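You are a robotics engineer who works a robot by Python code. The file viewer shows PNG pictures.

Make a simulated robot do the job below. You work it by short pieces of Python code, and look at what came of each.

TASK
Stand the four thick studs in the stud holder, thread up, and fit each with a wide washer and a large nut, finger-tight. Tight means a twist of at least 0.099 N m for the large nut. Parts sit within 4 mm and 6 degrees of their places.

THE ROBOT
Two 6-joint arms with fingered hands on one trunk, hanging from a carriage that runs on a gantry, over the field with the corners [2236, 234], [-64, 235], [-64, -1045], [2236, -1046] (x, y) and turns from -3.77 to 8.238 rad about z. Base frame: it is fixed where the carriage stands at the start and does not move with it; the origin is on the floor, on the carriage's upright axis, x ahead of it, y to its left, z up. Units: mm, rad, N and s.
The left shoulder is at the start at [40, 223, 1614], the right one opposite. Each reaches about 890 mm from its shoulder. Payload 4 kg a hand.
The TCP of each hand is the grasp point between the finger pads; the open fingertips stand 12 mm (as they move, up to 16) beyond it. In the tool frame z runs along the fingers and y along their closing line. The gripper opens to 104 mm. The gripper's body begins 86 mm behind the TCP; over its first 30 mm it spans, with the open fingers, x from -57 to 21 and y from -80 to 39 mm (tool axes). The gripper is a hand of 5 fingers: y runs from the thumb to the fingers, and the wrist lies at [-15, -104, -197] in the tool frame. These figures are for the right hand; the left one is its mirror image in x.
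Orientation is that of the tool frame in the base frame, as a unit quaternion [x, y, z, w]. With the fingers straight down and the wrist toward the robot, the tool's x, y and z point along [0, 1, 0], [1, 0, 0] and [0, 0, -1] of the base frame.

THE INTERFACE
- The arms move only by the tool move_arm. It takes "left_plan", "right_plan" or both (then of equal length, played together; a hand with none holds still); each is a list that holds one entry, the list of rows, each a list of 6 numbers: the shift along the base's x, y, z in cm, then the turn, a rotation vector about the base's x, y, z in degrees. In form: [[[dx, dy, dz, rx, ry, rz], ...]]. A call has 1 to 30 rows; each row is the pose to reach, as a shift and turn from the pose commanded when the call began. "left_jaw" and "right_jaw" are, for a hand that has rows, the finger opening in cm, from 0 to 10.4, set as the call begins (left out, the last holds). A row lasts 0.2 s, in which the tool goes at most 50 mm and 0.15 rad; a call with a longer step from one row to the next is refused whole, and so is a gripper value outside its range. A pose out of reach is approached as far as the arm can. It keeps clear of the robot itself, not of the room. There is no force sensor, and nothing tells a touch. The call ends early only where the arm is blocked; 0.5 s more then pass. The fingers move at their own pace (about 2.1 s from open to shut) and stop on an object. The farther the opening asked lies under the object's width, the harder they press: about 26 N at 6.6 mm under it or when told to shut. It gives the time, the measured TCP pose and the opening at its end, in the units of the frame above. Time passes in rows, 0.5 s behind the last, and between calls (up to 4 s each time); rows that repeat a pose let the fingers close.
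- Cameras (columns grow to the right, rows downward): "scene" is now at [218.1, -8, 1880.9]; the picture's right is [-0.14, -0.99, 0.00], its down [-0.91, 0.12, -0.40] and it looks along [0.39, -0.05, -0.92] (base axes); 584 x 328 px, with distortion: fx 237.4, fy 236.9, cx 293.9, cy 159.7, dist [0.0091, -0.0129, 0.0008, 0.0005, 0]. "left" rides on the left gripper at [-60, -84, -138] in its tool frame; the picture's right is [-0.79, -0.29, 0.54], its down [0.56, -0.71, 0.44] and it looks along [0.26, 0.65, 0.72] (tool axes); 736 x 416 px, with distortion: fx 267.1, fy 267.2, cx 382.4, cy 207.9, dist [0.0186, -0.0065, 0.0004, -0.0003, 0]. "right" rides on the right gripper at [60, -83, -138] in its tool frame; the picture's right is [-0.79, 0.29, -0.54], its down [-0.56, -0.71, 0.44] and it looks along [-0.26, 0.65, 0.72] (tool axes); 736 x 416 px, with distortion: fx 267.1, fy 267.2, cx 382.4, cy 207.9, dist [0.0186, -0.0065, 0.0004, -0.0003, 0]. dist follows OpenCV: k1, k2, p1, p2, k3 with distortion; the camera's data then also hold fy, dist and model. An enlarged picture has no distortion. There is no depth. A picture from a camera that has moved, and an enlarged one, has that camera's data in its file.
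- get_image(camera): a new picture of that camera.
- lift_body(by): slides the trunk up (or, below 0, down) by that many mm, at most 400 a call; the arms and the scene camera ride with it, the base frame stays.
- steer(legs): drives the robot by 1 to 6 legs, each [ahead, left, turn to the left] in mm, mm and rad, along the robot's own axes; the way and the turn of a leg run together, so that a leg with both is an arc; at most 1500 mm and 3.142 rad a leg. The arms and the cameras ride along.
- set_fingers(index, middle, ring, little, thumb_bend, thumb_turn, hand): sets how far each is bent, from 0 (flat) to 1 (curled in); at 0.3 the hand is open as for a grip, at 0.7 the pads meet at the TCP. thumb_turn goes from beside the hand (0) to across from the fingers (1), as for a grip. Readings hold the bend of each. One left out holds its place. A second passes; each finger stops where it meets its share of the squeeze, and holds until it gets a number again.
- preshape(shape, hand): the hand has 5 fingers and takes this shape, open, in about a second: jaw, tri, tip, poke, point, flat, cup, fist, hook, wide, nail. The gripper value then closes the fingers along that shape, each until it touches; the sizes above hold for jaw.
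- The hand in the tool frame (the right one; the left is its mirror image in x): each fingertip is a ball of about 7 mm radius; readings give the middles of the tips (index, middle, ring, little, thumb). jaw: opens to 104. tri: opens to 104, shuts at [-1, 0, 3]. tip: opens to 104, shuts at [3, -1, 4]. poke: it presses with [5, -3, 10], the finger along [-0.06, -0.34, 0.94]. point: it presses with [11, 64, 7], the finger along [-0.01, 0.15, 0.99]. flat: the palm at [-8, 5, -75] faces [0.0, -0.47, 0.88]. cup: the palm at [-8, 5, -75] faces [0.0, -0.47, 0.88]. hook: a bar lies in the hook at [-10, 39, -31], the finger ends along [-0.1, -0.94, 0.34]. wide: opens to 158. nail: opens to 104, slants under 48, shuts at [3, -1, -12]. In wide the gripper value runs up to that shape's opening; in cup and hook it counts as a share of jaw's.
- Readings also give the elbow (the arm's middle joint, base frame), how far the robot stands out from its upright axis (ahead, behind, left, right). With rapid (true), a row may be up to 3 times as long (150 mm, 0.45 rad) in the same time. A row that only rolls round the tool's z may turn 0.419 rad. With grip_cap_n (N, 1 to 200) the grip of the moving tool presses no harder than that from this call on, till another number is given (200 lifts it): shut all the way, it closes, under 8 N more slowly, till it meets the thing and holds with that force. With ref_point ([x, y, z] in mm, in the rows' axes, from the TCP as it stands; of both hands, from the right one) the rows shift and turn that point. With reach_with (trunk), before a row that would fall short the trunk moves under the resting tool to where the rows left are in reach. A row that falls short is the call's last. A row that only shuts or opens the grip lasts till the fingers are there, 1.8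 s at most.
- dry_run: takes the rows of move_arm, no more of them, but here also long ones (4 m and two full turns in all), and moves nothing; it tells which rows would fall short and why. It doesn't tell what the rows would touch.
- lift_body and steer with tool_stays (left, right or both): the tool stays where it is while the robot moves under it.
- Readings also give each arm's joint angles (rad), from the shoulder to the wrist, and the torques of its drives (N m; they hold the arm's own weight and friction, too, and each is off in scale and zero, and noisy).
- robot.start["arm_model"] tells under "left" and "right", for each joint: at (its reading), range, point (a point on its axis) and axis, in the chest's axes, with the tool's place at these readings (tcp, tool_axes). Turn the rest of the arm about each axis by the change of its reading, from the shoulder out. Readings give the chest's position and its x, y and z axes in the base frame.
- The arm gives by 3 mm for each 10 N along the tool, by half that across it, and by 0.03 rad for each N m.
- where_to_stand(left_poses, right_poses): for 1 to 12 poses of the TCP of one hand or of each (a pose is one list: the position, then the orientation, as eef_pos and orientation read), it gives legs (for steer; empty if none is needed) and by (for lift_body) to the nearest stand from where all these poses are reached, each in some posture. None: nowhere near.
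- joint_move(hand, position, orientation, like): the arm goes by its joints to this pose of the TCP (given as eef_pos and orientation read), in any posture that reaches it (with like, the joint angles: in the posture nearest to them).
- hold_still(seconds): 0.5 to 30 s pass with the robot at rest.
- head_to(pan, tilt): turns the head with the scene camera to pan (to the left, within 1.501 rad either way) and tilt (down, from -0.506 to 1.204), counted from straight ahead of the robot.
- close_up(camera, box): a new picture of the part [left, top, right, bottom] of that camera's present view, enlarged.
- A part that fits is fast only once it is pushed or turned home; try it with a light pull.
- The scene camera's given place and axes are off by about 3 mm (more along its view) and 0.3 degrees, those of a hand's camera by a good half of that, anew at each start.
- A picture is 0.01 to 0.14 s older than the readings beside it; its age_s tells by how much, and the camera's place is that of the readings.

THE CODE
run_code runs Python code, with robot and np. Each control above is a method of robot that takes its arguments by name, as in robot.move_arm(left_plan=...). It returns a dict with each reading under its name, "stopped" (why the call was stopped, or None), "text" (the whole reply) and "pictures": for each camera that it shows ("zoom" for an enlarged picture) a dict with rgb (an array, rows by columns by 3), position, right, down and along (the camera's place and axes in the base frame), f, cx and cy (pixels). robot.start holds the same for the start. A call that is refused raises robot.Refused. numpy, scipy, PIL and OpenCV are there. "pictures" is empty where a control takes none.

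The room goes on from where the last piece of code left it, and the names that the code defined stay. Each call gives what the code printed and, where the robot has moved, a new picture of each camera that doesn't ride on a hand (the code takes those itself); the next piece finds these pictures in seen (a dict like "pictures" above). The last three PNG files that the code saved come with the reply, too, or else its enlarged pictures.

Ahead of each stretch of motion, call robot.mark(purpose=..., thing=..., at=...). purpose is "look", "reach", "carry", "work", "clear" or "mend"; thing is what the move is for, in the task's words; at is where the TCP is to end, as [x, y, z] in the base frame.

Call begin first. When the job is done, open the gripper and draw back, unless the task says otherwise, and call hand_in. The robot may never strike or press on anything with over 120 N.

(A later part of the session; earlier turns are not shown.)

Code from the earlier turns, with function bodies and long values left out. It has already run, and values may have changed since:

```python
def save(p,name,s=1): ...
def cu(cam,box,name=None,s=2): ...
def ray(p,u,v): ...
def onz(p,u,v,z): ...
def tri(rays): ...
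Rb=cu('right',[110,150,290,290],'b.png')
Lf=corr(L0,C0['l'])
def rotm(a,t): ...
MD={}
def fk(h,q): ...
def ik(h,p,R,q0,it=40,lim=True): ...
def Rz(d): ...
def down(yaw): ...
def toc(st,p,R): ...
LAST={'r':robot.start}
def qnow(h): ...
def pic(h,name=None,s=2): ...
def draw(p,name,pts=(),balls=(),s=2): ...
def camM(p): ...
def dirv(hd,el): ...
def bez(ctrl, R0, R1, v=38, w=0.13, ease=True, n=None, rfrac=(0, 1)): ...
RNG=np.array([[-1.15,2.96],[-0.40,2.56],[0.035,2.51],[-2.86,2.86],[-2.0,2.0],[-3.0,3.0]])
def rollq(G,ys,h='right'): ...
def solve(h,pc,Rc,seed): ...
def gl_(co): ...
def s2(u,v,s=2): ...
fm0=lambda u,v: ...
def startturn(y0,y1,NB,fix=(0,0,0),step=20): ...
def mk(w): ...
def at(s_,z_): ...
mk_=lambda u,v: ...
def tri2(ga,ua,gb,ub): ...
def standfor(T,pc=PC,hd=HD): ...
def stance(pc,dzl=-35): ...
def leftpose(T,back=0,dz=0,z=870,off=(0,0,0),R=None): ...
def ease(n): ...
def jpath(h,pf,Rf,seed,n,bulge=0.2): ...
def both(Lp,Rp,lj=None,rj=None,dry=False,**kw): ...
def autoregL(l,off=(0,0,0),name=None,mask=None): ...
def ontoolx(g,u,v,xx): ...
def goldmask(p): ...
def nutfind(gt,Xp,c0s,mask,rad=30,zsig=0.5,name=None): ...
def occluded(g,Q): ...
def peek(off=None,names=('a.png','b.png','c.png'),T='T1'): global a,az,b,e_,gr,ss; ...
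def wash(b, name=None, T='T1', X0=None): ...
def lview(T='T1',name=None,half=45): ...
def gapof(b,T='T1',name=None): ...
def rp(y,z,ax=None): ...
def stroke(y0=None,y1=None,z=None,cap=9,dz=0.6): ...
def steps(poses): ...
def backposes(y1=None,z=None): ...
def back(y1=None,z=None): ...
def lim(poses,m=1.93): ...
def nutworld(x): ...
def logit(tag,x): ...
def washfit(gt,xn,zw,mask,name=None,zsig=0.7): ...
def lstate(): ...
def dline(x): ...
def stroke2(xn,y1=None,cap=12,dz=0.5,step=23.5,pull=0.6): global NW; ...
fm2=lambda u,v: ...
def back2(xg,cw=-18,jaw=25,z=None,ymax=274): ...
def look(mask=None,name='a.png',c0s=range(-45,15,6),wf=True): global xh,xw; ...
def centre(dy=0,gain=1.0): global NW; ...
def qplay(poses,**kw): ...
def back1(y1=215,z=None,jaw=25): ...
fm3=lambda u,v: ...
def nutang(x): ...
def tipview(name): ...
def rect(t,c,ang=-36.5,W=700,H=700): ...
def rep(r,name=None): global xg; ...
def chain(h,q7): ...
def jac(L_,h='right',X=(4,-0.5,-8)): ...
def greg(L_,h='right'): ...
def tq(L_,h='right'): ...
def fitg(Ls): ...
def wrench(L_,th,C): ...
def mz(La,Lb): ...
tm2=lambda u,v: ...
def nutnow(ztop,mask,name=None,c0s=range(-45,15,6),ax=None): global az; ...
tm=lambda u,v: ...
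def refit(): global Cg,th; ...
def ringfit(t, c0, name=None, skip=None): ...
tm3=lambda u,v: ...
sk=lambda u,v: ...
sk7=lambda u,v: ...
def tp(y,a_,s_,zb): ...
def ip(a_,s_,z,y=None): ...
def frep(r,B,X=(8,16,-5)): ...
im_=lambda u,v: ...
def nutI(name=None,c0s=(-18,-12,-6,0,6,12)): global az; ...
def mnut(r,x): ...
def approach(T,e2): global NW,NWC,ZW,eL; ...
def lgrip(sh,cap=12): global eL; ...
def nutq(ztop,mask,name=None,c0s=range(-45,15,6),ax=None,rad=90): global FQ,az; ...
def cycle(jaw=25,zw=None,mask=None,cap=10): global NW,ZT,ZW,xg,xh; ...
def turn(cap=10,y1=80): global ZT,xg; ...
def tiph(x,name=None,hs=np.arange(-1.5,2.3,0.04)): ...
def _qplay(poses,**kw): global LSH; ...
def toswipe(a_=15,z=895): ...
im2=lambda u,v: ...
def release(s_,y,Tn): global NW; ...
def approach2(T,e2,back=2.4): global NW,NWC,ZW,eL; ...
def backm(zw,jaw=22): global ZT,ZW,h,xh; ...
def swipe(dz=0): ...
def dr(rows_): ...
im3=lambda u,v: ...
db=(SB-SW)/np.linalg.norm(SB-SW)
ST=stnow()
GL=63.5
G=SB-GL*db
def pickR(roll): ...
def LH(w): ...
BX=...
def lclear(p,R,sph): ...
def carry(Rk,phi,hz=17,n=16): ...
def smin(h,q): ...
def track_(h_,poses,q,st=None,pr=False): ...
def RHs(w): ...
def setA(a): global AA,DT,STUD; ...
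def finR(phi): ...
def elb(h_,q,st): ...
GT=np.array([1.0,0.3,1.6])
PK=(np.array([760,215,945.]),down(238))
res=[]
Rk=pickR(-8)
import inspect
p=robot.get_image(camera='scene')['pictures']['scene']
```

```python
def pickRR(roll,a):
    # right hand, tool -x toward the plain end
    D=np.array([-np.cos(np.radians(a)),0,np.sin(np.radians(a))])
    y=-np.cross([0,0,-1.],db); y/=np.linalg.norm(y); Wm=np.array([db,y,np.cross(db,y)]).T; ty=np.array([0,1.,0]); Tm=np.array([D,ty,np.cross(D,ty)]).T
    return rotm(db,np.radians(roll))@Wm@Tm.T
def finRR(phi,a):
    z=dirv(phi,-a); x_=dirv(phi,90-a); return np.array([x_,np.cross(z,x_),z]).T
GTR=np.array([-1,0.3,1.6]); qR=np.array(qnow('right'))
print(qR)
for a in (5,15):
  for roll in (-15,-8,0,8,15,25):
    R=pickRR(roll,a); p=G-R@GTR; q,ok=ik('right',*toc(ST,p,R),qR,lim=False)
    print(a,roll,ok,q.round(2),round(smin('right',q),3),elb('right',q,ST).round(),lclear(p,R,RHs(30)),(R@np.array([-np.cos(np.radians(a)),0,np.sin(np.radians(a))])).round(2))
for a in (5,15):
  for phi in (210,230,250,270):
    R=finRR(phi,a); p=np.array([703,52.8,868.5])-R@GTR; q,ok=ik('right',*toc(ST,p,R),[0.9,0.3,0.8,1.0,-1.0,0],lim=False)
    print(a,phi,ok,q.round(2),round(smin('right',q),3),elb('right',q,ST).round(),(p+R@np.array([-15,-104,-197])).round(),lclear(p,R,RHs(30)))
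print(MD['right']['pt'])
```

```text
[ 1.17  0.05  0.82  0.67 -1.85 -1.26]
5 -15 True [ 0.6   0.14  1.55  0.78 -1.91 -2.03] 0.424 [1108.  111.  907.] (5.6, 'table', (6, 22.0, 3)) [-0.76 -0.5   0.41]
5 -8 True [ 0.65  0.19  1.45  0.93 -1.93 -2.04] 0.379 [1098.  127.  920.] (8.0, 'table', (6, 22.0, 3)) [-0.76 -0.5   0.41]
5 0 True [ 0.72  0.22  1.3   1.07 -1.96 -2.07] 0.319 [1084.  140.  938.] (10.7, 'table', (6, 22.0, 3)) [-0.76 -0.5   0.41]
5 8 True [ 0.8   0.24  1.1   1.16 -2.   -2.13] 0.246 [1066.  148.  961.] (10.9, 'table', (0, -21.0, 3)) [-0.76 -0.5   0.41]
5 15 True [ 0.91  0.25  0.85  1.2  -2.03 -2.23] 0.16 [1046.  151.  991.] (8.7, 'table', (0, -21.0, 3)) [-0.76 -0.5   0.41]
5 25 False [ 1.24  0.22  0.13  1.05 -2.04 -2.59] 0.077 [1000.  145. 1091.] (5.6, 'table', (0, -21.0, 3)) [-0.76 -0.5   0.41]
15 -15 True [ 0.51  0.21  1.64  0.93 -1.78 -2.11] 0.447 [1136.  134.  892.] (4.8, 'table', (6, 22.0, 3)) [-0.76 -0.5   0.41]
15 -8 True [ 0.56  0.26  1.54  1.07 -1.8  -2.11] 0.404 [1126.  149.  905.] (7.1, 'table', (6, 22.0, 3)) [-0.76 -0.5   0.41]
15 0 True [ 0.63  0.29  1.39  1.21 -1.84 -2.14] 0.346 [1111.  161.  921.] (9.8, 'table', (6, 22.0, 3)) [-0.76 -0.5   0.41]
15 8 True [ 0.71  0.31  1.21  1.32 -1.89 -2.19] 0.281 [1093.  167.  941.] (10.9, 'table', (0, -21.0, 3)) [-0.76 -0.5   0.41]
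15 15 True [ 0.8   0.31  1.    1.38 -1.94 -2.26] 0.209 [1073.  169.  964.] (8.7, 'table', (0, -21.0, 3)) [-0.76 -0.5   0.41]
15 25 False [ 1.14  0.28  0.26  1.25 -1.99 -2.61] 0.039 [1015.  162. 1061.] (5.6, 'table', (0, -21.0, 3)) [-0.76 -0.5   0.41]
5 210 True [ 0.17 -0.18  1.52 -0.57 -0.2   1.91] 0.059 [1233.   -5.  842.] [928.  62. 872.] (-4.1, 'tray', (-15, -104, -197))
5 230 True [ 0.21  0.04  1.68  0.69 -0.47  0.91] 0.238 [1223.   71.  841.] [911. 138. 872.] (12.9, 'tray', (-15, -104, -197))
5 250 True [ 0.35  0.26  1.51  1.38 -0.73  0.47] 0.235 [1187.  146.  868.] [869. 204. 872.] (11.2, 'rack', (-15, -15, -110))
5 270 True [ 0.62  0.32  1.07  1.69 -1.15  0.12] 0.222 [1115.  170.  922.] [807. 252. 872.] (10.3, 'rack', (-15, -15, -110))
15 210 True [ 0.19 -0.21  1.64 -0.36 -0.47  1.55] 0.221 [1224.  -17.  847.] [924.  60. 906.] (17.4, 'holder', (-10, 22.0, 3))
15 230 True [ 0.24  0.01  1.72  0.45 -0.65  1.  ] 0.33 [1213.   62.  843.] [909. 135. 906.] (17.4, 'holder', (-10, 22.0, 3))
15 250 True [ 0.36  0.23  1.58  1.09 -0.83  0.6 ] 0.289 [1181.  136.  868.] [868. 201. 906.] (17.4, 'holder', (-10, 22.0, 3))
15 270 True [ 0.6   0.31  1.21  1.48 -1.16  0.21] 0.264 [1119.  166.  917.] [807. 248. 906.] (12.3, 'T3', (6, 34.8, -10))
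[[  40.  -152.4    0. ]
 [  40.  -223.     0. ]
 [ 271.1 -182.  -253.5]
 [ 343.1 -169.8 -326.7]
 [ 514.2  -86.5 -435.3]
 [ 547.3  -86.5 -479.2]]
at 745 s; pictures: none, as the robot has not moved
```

```python
cu('left',[480,330,640,416],'a.png',1)
cu('scene',[290,150,450,260],'b.png',1)
import glob,os
print(sorted([(os.path.getmtime(f),f) for f in glob.glob('*.png')])[:60])
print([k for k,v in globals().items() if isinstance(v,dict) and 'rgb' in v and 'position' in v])
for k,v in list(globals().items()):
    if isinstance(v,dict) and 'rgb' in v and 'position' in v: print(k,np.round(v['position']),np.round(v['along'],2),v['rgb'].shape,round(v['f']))
```

```text
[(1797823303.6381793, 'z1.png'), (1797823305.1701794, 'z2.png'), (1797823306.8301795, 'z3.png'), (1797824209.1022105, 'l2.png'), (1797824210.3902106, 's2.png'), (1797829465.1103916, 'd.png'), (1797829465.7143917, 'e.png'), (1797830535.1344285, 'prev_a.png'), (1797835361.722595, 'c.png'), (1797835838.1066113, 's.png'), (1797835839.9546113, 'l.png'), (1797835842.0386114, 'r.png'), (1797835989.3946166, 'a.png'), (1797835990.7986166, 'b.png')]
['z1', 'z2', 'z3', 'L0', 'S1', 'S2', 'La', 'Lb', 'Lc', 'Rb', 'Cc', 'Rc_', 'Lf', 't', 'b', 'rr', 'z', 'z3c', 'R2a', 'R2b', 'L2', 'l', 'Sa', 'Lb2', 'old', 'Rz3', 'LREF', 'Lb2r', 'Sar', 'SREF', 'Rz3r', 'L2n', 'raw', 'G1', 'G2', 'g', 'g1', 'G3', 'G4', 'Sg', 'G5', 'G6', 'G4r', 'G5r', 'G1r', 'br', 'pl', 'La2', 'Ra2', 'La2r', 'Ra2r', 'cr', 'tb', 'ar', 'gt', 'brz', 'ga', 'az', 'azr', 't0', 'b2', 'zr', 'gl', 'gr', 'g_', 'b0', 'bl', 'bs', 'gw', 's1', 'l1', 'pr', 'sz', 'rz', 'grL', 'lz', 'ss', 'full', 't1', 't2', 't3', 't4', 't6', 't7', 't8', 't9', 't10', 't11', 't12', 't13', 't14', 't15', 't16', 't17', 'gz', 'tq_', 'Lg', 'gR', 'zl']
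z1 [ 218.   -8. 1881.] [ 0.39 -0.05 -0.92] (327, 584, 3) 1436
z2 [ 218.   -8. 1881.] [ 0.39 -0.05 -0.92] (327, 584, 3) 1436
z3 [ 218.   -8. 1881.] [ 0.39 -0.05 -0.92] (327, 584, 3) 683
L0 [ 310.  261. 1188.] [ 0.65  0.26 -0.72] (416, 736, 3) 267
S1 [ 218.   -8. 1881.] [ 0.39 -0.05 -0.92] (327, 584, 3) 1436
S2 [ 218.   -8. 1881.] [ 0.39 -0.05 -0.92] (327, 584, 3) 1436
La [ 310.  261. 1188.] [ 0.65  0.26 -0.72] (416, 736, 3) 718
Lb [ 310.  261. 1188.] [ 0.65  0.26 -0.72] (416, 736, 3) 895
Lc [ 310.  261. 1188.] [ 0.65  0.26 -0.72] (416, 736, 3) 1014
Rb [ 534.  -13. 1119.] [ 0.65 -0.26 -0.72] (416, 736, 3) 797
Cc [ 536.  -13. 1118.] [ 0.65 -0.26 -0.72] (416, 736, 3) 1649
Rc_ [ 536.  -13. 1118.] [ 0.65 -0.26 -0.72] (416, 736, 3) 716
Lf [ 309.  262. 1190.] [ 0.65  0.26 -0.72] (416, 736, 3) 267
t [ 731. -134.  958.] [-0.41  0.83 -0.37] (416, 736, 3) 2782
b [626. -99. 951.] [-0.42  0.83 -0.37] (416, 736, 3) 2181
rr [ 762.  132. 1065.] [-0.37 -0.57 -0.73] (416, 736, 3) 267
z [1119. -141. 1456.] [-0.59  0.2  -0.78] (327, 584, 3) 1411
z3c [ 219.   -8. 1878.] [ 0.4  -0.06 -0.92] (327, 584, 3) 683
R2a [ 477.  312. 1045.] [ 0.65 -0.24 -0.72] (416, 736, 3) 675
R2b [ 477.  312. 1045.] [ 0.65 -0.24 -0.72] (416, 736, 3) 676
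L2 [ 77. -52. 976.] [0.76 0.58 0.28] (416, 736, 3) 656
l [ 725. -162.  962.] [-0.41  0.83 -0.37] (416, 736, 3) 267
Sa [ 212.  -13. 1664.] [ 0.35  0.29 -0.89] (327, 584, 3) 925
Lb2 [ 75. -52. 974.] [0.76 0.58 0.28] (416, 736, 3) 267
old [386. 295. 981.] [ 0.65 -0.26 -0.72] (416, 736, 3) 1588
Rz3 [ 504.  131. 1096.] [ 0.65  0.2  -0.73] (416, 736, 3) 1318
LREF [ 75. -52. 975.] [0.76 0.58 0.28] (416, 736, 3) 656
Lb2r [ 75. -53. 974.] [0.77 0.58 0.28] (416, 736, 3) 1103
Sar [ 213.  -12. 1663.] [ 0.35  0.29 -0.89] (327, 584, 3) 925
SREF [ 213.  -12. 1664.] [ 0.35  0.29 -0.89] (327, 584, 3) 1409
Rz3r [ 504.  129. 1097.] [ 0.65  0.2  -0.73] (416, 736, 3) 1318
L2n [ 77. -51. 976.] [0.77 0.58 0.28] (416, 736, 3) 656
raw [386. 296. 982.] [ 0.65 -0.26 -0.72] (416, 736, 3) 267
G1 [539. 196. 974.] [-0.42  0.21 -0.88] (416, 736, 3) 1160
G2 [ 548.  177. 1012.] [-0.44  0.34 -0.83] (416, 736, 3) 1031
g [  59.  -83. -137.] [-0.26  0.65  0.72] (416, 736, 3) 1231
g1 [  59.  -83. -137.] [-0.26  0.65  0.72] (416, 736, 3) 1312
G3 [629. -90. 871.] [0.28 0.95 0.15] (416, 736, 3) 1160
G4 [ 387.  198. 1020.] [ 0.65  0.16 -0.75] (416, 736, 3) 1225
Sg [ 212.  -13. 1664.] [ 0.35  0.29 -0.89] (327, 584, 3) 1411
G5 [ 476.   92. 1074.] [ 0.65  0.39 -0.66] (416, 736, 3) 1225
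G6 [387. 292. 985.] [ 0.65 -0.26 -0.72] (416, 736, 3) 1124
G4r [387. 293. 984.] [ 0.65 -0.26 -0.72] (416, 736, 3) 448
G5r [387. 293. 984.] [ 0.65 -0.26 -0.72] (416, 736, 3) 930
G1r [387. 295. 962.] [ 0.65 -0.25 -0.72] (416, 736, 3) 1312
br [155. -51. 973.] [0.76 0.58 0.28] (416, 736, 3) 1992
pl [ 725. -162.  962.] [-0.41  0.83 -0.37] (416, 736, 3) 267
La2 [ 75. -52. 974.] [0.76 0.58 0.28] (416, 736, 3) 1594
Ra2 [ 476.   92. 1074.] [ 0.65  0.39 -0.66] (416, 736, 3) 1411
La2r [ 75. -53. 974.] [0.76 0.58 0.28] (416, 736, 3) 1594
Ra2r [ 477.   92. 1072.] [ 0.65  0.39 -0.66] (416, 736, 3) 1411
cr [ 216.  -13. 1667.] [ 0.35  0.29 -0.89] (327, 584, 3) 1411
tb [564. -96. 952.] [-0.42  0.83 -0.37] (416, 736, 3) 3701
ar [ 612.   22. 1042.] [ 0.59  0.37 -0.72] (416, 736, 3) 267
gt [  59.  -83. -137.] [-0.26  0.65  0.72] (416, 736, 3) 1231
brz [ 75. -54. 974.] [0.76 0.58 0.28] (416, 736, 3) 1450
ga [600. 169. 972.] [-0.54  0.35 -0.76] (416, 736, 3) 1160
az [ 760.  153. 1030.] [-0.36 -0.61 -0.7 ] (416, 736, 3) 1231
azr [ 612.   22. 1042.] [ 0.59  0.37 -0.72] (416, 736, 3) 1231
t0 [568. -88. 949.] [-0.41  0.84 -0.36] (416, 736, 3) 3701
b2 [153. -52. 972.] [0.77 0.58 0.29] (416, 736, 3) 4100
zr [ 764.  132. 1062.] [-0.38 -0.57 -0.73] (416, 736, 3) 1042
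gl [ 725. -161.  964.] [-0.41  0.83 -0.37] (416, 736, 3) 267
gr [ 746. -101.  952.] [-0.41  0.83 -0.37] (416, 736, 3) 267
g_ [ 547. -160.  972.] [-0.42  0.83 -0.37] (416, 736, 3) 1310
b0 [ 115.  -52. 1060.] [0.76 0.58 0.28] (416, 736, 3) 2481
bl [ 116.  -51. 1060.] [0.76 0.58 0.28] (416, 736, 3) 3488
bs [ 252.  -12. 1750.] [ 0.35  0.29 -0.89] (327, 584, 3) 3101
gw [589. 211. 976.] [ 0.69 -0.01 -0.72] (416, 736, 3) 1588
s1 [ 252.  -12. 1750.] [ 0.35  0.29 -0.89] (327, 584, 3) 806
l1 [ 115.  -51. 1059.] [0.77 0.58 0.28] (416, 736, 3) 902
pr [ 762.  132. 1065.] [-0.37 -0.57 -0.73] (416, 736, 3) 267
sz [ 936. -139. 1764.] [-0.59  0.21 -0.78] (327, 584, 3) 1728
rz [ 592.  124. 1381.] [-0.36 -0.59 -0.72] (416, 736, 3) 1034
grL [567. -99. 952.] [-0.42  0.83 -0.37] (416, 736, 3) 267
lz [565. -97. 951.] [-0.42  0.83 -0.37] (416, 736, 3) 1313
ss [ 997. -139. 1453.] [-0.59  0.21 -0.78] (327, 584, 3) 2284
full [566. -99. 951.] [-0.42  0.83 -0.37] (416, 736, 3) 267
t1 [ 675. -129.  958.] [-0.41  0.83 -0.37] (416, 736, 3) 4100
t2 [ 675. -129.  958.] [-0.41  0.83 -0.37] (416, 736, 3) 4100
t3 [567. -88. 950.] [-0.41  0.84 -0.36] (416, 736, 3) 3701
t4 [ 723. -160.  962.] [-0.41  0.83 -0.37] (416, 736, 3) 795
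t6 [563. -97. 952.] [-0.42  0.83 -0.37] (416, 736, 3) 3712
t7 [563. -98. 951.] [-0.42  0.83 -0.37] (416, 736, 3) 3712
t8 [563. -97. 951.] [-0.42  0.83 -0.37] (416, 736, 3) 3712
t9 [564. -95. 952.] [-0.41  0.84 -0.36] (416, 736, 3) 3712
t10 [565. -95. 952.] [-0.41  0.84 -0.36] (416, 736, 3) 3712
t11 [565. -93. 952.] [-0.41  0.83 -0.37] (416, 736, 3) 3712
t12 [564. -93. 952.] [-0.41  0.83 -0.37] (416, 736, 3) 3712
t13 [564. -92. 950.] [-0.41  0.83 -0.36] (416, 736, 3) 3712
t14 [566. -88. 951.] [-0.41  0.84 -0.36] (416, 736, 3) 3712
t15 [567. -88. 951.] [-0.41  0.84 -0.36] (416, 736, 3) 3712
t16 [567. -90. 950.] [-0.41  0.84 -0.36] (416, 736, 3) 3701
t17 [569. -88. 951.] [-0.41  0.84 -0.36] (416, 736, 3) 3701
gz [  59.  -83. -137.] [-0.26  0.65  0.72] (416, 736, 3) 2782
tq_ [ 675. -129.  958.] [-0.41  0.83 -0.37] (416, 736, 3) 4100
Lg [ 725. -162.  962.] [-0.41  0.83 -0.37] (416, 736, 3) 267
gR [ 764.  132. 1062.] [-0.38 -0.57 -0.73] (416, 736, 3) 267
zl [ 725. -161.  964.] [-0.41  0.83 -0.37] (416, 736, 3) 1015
at 745 s; pictures: a.png, b.png
```

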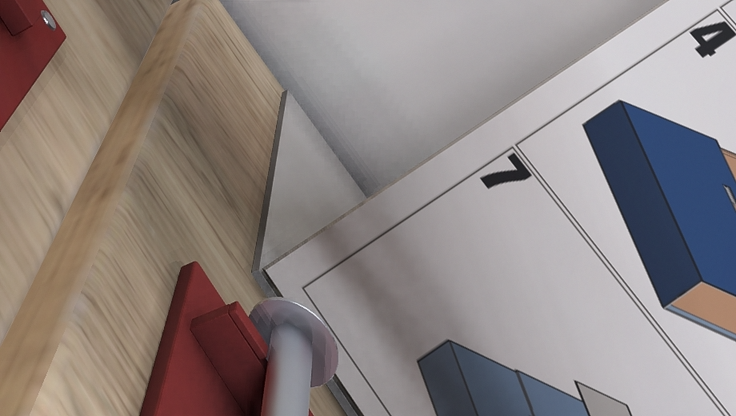

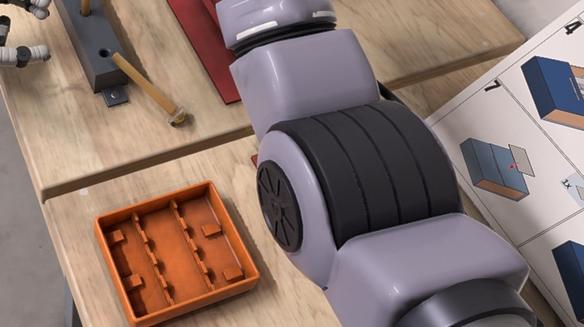

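```python
save(robot.start['pictures']['scene'],'a.png',2); save(Lf,'b.png',2); save(Rb,'c.png',2)
print({k:(np.round(v['position']),np.round(v['along'],2)) for k,v in robot.start['pictures'].items()})
```

```text
{'scene': (array([ 218.,   -8., 1881.]), array([ 0.39, -0.05, -0.92])), 'right': (array([ 534.,  -13., 1119.]), array([ 0.65, -0.26, -0.72])), 'left': (array([ 310.,  261., 1188.]), array([ 0.65,  0.26, -0.72]))}
at 745 s; pictures: a.png, b.png, c.png
```

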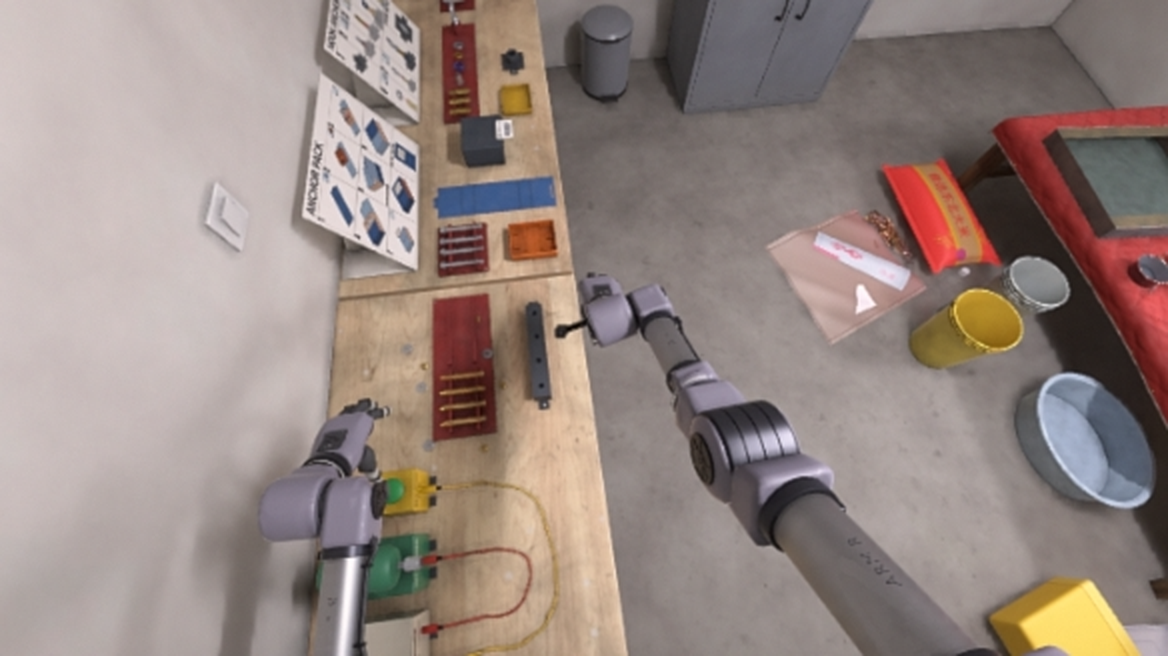

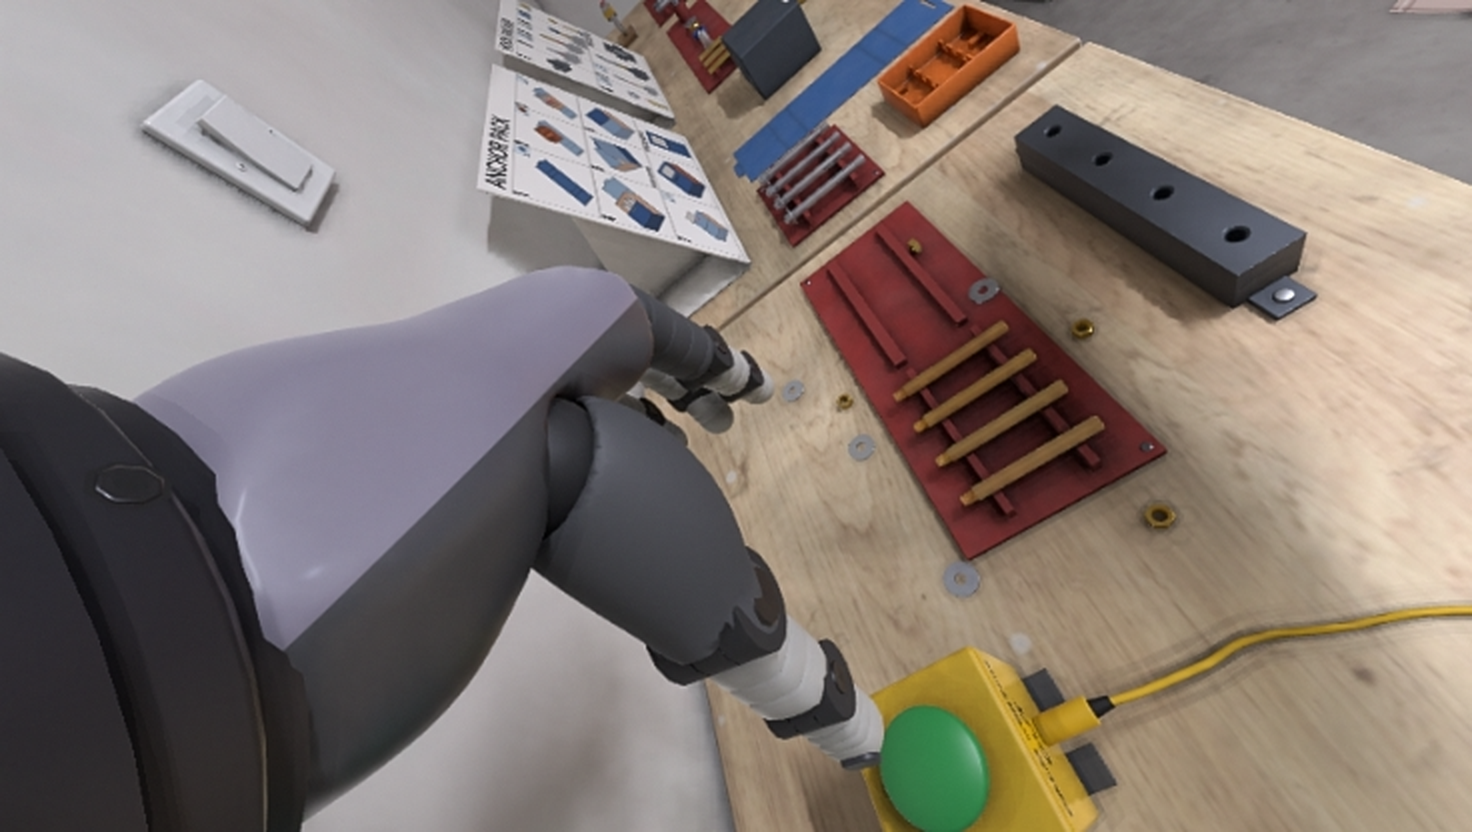

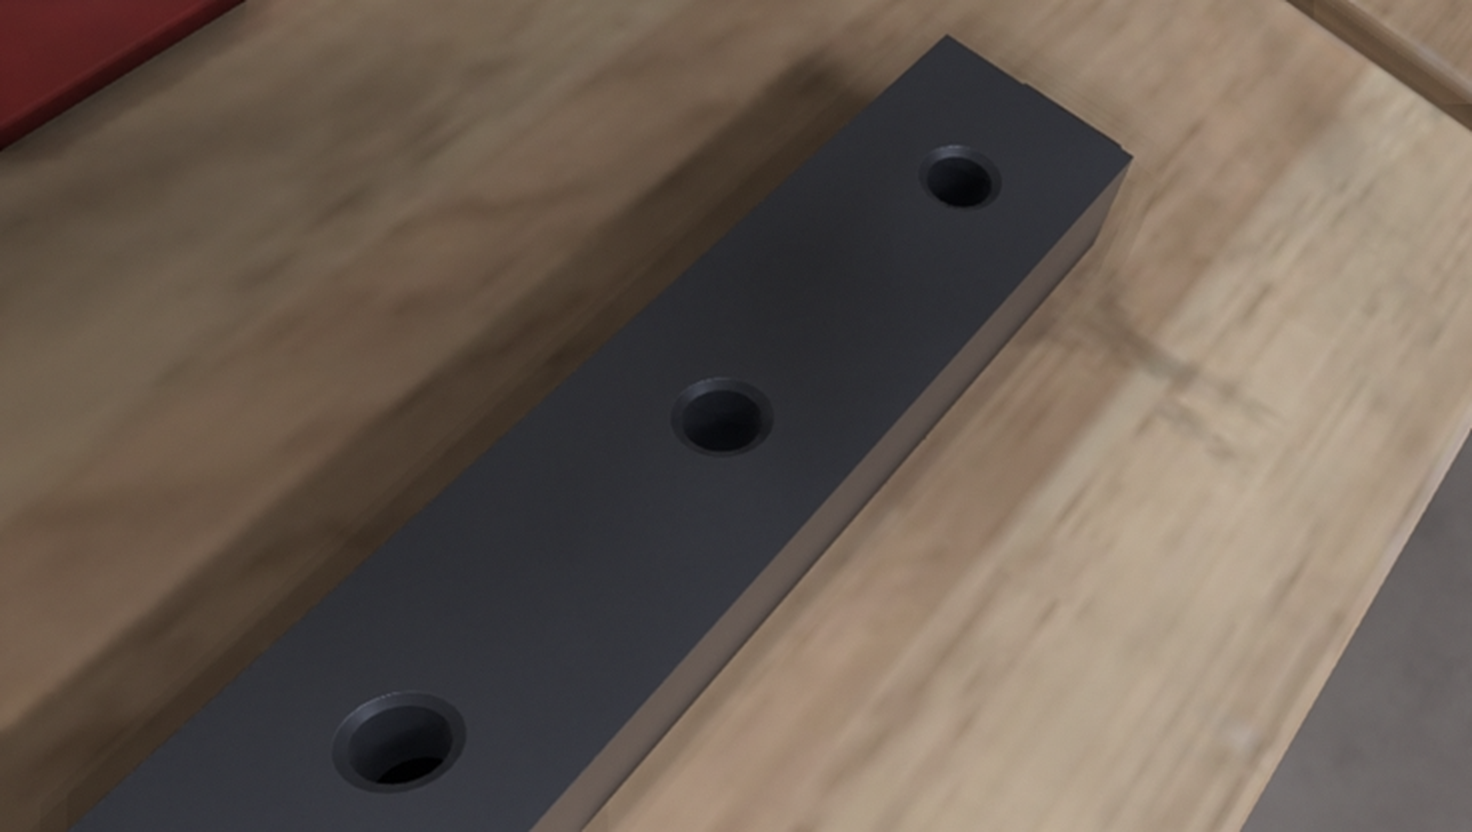

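```python
m=MD['right']; print(m['pt'],m['ax'],m['at'],m['tcp'])
def links(h,q,st):
    pp,RR,pts,axs=fk(h,q); W=lambda X:np.array(st[:3])+Rz(st[3])@X
    # closest points between the axes
    def cl(i,j):
        A=np.array([axs[i],-axs[j]]).T; t_=np.linalg.lstsq(A,pts[j]-pts[i],rcond=None)[0]; return pts[i]+axs[i]*t_[0],pts[j]+axs[j]*t_[1]
    a4,a5=cl(3,4); b5,b6=cl(4,5); e3,e4=cl(2,3)
    return dict(sh=W(pts[1]),el=W(pts[2]),e4=W(e4),f0=W(pts[3]),A=W(a4),B=W(b5),ax5=Rz(st[3])@axs[4],ax6=Rz(st[3])@axs[5],ax3=Rz(st[3])@axs[2],tcp=W(pp))
for h in('left','right'):
    L_=links(h,np.array(qnow(h)),ST); print(h,{k:v.round(2 if 'ax' in k else 0) for k,v in L_.items()})
ps=robot.get_image(camera='scene')['pictures']['scene']
bl=[]
for h in('left','right'):
    L_=links(h,np.array(qnow(h)),ST); bl+=[(L_['el'],65),(L_['f0'],45),(L_['A'],45),(L_['B'],45)]
draw(ps,'a.png',balls=bl)
```

```text
[[  40.  -152.4    0. ]
 [  40.  -223.     0. ]
 [ 271.1 -182.  -253.5]
 [ 343.1 -169.8 -326.7]
 [ 514.2  -86.5 -435.3]
 [ 547.3  -86.5 -479.2]] [[ 0.   -1.    0.  ]
 [-0.8   0.   -0.61]
 [ 0.07 -0.99 -0.09]
 [ 0.88  0.11 -0.47]
 [-0.2   0.97 -0.15]
 [ 0.6  -0.   -0.8 ]] [ 0.65 -0.12  0.42  2.86  0.44 -2.89] [ 618.6  -71.5 -632.6]
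left {'sh': array([1297., -395., 1171.]), 'el': array([1024., -300.,  981.]), 'e4': array([1025., -295.,  951.]), 'f0': array([ 929., -273.,  954.]), 'A': array([ 724., -224.,  959.]), 'B': array([ 720., -234.,  898.]), 'ax5': array([0.06, 0.16, 0.99]), 'ax6': array([ 0.34, -0.93,  0.13]), 'ax3': array([0.23, 0.96, 0.15]), 'tcp': array([680., -15., 881.])}
right {'sh': array([1322.,   50., 1171.]), 'el': array([ 996.,   86., 1063.]), 'e4': array([ 984.,   88., 1036.]), 'f0': array([ 894.,   96., 1076.]), 'A': array([ 703.,  114., 1160.]), 'B': array([ 692.,  165., 1126.]), 'ax5': array([-0.17,  0.82, -0.55]), 'ax6': array([-0.11, -0.57, -0.81]), 'ax3': array([0.1 , 0.99, 0.02]), 'tcp': array([688.,  65., 926.])}
at 745 s; pictures: a.png
```

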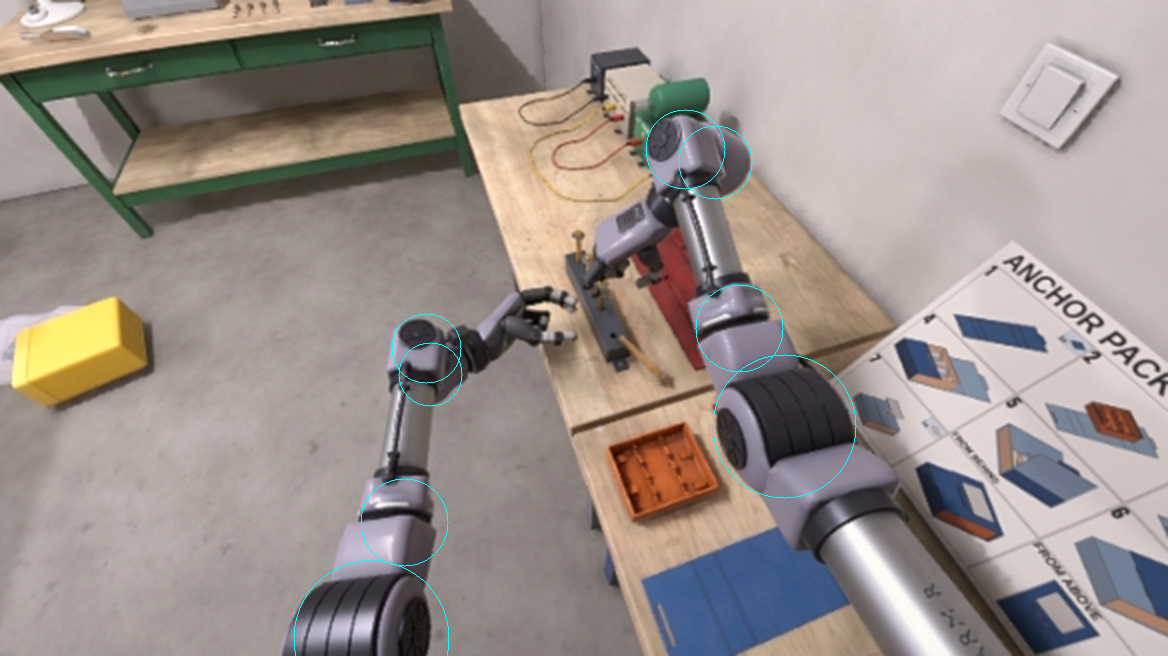

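```python
s0=robot.start['pictures']['scene']
for nm,uv,z_ in [('anch',(438,277),802),('anch',(488,272),802),('anch',(486,221),802),('anch',(438,226),802),('box',(463,167),798),('box',(505,163),798),('boxtop',(462,143),875),('boxtop',(506,140),875),('sign',(417,270),800),('sign',(421,147),800)]:
    print(nm,onz(s0,(uv[0]/2,uv[1]/2),z_).round())
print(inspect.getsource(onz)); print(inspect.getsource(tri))
print('signtop',tri([(s0,(302/2,218/2)),(Lf,(477/2,190/2))]))
print('boxcorner',tri([(s0,(462/2,143/2)),(Lf,(724/2,38/2))]))
```

```text
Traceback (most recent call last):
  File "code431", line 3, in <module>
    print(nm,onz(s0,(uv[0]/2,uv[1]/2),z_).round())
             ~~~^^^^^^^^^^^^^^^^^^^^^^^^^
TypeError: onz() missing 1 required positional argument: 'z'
at 745 s; pictures: none, as the robot has not moved
```

```python
for nm,uv,z_ in [('anch',(438,277),802),('anch',(488,272),802),('anch',(486,221),802),('anch',(438,226),802),('box',(463,167),798),('box',(505,163),798),('boxtop',(462,143),875),('boxtop',(506,140),875),('sign',(417,270),800),('sign',(421,147),800)]:
    print(nm,onz(s0,uv[0]/2,uv[1]/2,z_).round())
def tri2(a,ua,b,ub):
    da=ray(a,*ua); db_=ray(b,*ub); da=np.ravel(da[-1] if isinstance(da,tuple) else da); db_=np.ravel(db_[-1] if isinstance(db_,tuple) else db_)
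    t_=np.linalg.lstsq(np.array([da,-db_]).T,b['position']-a['position'],rcond=None)[0]; A_=a['position']+da*t_[0]; B_=b['position']+db_*t_[1]; return ((A_+B_)/2).round(),round(float(np.linalg.norm(A_-B_)),1)
print('signtop',tri2(s0,(302/2,218/2),Lf,(477/2,190/2)),tri2(s0,(302/2,218/2),ps,(1013/2,242/2)))
print('boxcorner',tri2(s0,(462/2,143/2),Lf,(724/2,38/2)))
```

```text
anch [851. 295. 802.]
anch [848. 166. 802.]
anch [1007.  163.  802.]
anch [1009.  293.  802.]
box [1207.  220.  798.]
box [1205.   99.  798.]
boxtop [1221.  204.  875.]
boxtop [1215.   83.  875.]
sign [880. 349. 800.]
sign [1297.  340.  800.]
signtop (array([ 875.,  494., 1063.]), 6.8) (array([ 876.,  497., 1059.]), 6.6)
boxcorner (array([1193.,  201.,  905.]), 6.5)
at 745 s; pictures: none, as the robot has not moved
```

```python
BX2=dict(BX); BX2['anch']=([848,163,790],[1010,295,836]); BX2['bbox']=([1188,55,790],[1325,225,915])
def sphW(h,q,st,w=30):
    L_=links(h,q,st); pp,RR,_,_=fk(h,q); R=Rz(st[3])@RR; p=L_['tcp']
    S_=[(p+R@np.array(c,float),r_,'hand') for c,r_ in (RHs(w) if h=='right' else LH(w))]
    S_+=[(L_['A'],50,'A'),(L_['B'],50,'B'),(L_['el'],72,'el'),(L_['e4'],52,'e4'),(L_['f0'],48,'f0')]
    S_+=[(L_['f0']+(L_['A']-L_['f0'])*t_,32,'fore') for t_ in(.25,.5,.75)]+[(L_['el']+(L_['sh']-L_['el'])*t_,55 if t_<.3 else 42,'upper') for t_ in(.2,.4,.6)]
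    return S_
nS=np.array([0,-262,150.]); nS/=np.linalg.norm(nS)
def envclear(S_,skip=()):
    C=np.array([s[0] for s in S_]); r_=np.array([s[1] for s in S_]); out={}
    for k,(a,b) in BX2.items():
        if k in skip: continue
        d=np.linalg.norm(np.maximum(0,np.maximum(np.array(a)-C,C-np.array(b))),axis=1)-r_; j=d.argmin(); out[k]=(round(float(d[j])),S_[j][2])
    d=np.hypot(np.maximum(0,(C-np.array([0,345,800]))@nS),np.maximum(0,875-C[:,0]))-r_; j=d.argmin(); out['sign']=(round(float(d[j])),S_[j][2])
    return out
def carryR(Rk,Rf,zh=915):
    p0=G-Rk@GTR; p1=np.array([703,52.8,zh])-Rf@GTR
    up=[(p0+np.array([1,0.6,5]),Rk),(p0+np.array([3,2,16]),Rk)]
    return up+bez([up[-1][0],up[-1][0]+np.array([12,8,90]),p1+np.array([30,20,30]),p1],Rk,Rf,w=0.135)
for dz in (0,50,90):
  st=(ST[0],ST[1],ST[2]+dz,ST[3])
  for a,roll,phi in ((5,0,270),(10,0,260),(10,0,270),(10,-5,275),(15,0,265)):
    Rk=pickRR(roll,a); Rf=finRR(phi,a); T_=[(G-Rk@GTR,Rk)]+carryR(Rk,Rf); T_.append((T_[-1][0]-[0,0,44],Rf))
    q=qR.copy(); mn={}; mm=9; sm=9; okk=True
    for p_,R_ in T_:
        q,ok=ik('right',*toc(st,p_,R_),q,lim=False); okk&=ok
        mm=min(mm,np.minimum(q-RNG[:,0],RNG[:,1]-q).min()); sm=min(sm,smin('right',q))
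        for k,v in envclear(sphW('right',q,st)).items(): mn[k]=min(mn.get(k,(999,'')),v)
    print(dz,a,roll,phi,okk,len(T_),round(mm,2),round(sm,2),{k:v for k,v in mn.items() if v[0]<45})
```

```text
0 5 0 270 True 25 0.01 0.18 {'table': (11, 'hand'), 'holder': (19, 'hand'), 'tab': (17, 'hand'), 'rack': (13, 'hand'), 'T3': (13, 'hand'), 'T3w': (7, 'hand'), 'anch': (6, 'B'), 'bbox': (-5, 'el')}
0 10 0 260 True 26 0.08 0.27 {'table': (10, 'hand'), 'holder': (20, 'hand'), 'tab': (18, 'hand'), 'rack': (19, 'hand'), 'T3': (17, 'hand'), 'T3w': (11, 'hand'), 'anch': (6, 'B'), 'bbox': (-40, 'el')}
0 10 0 270 True 25 0.07 0.23 {'table': (10, 'hand'), 'holder': (20, 'hand'), 'tab': (18, 'hand'), 'rack': (19, 'hand'), 'T3': (12, 'hand'), 'T3w': (7, 'hand'), 'anch': (19, 'B'), 'bbox': (-4, 'el')}
0 10 -5 275 True 25 0.08 0.21 {'table': (9, 'hand'), 'holder': (20, 'hand'), 'tab': (16, 'hand'), 'rack': (20, 'hand'), 'T3': (11, 'hand'), 'T3w': (6, 'hand'), 'anch': (30, 'B'), 'bbox': (9, 'el')}
0 15 0 265 True 25 0.14 0.28 {'table': (10, 'hand'), 'holder': (20, 'hand'), 'tab': (18, 'hand'), 'rack': (26, 'hand'), 'T3': (14, 'hand'), 'T3w': (9, 'hand'), 'anch': (24, 'f0'), 'bbox': (-22, 'el')}
50 5 0 270 True 25 0.07 0.09 {'table': (11, 'hand'), 'holder': (19, 'hand'), 'tab': (17, 'hand'), 'rack': (13, 'hand'), 'T3': (13, 'hand'), 'T3w': (7, 'hand'), 'anch': (6, 'B'), 'bbox': (21, 'el')}
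50 10 0 260 True 26 0.14 0.22 {'table': (10, 'hand'), 'holder': (20, 'hand'), 'tab': (18, 'hand'), 'rack': (19, 'hand'), 'T3': (17, 'hand'), 'T3w': (11, 'hand'), 'anch': (6, 'B'), 'bbox': (-31, 'el')}
50 10 0 270 True 25 0.13 0.18 {'table': (10, 'hand'), 'holder': (20, 'hand'), 'tab': (18, 'hand'), 'rack': (19, 'hand'), 'T3': (12, 'hand'), 'T3w': (7, 'hand'), 'anch': (19, 'B'), 'bbox': (17, 'el')}
50 10 -5 275 True 25 0.14 0.11 {'table': (9, 'hand'), 'holder': (20, 'hand'), 'tab': (16, 'hand'), 'rack': (20, 'hand'), 'T3': (11, 'hand'), 'T3w': (6, 'hand'), 'anch': (30, 'B'), 'bbox': (14, 'el')}
50 15 0 265 True 25 0.2 0.24 {'table': (10, 'hand'), 'holder': (20, 'hand'), 'tab': (18, 'hand'), 'rack': (26, 'hand'), 'T3': (14, 'hand'), 'T3w': (9, 'hand'), 'anch': (27, 'B'), 'bbox': (-10, 'el')}
90 5 0 270 False 25 -0.11 0.0 {'table': (11, 'hand'), 'holder': (18, 'hand'), 'tab': (17, 'hand'), 'rack': (24, 'hand'), 'T3': (13, 'hand'), 'T3w': (7, 'hand'), 'anch': (5, 'B')}
90 10 0 260 True 26 0.2 0.16 {'table': (10, 'hand'), 'holder': (20, 'hand'), 'tab': (18, 'hand'), 'rack': (19, 'hand'), 'T3': (17, 'hand'), 'T3w': (11, 'hand'), 'anch': (6, 'B'), 'bbox': (2, 'e4')}
90 10 0 270 True 25 0.18 0.07 {'table': (10, 'hand'), 'holder': (20, 'hand'), 'tab': (18, 'hand'), 'rack': (19, 'hand'), 'T3': (12, 'hand'), 'T3w': (7, 'hand'), 'anch': (19, 'B')}
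90 10 -5 275 False 25 0.0 0.0 {'table': (9, 'hand'), 'holder': (20, 'hand'), 'tab': (16, 'hand'), 'rack': (31, 'hand'), 'T3': (12, 'hand'), 'T3w': (6, 'hand'), 'anch': (29, 'B'), 'bbox': (36, 'el')}
90 15 0 265 True 25 0.25 0.19 {'table': (10, 'hand'), 'holder': (20, 'hand'), 'tab': (18, 'hand'), 'rack': (26, 'hand'), 'T3': (14, 'hand'), 'T3w': (9, 'hand'), 'anch': (27, 'B'), 'bbox': (22, 'el')}
at 745 s; pictures: none, as the robot has not moved
```

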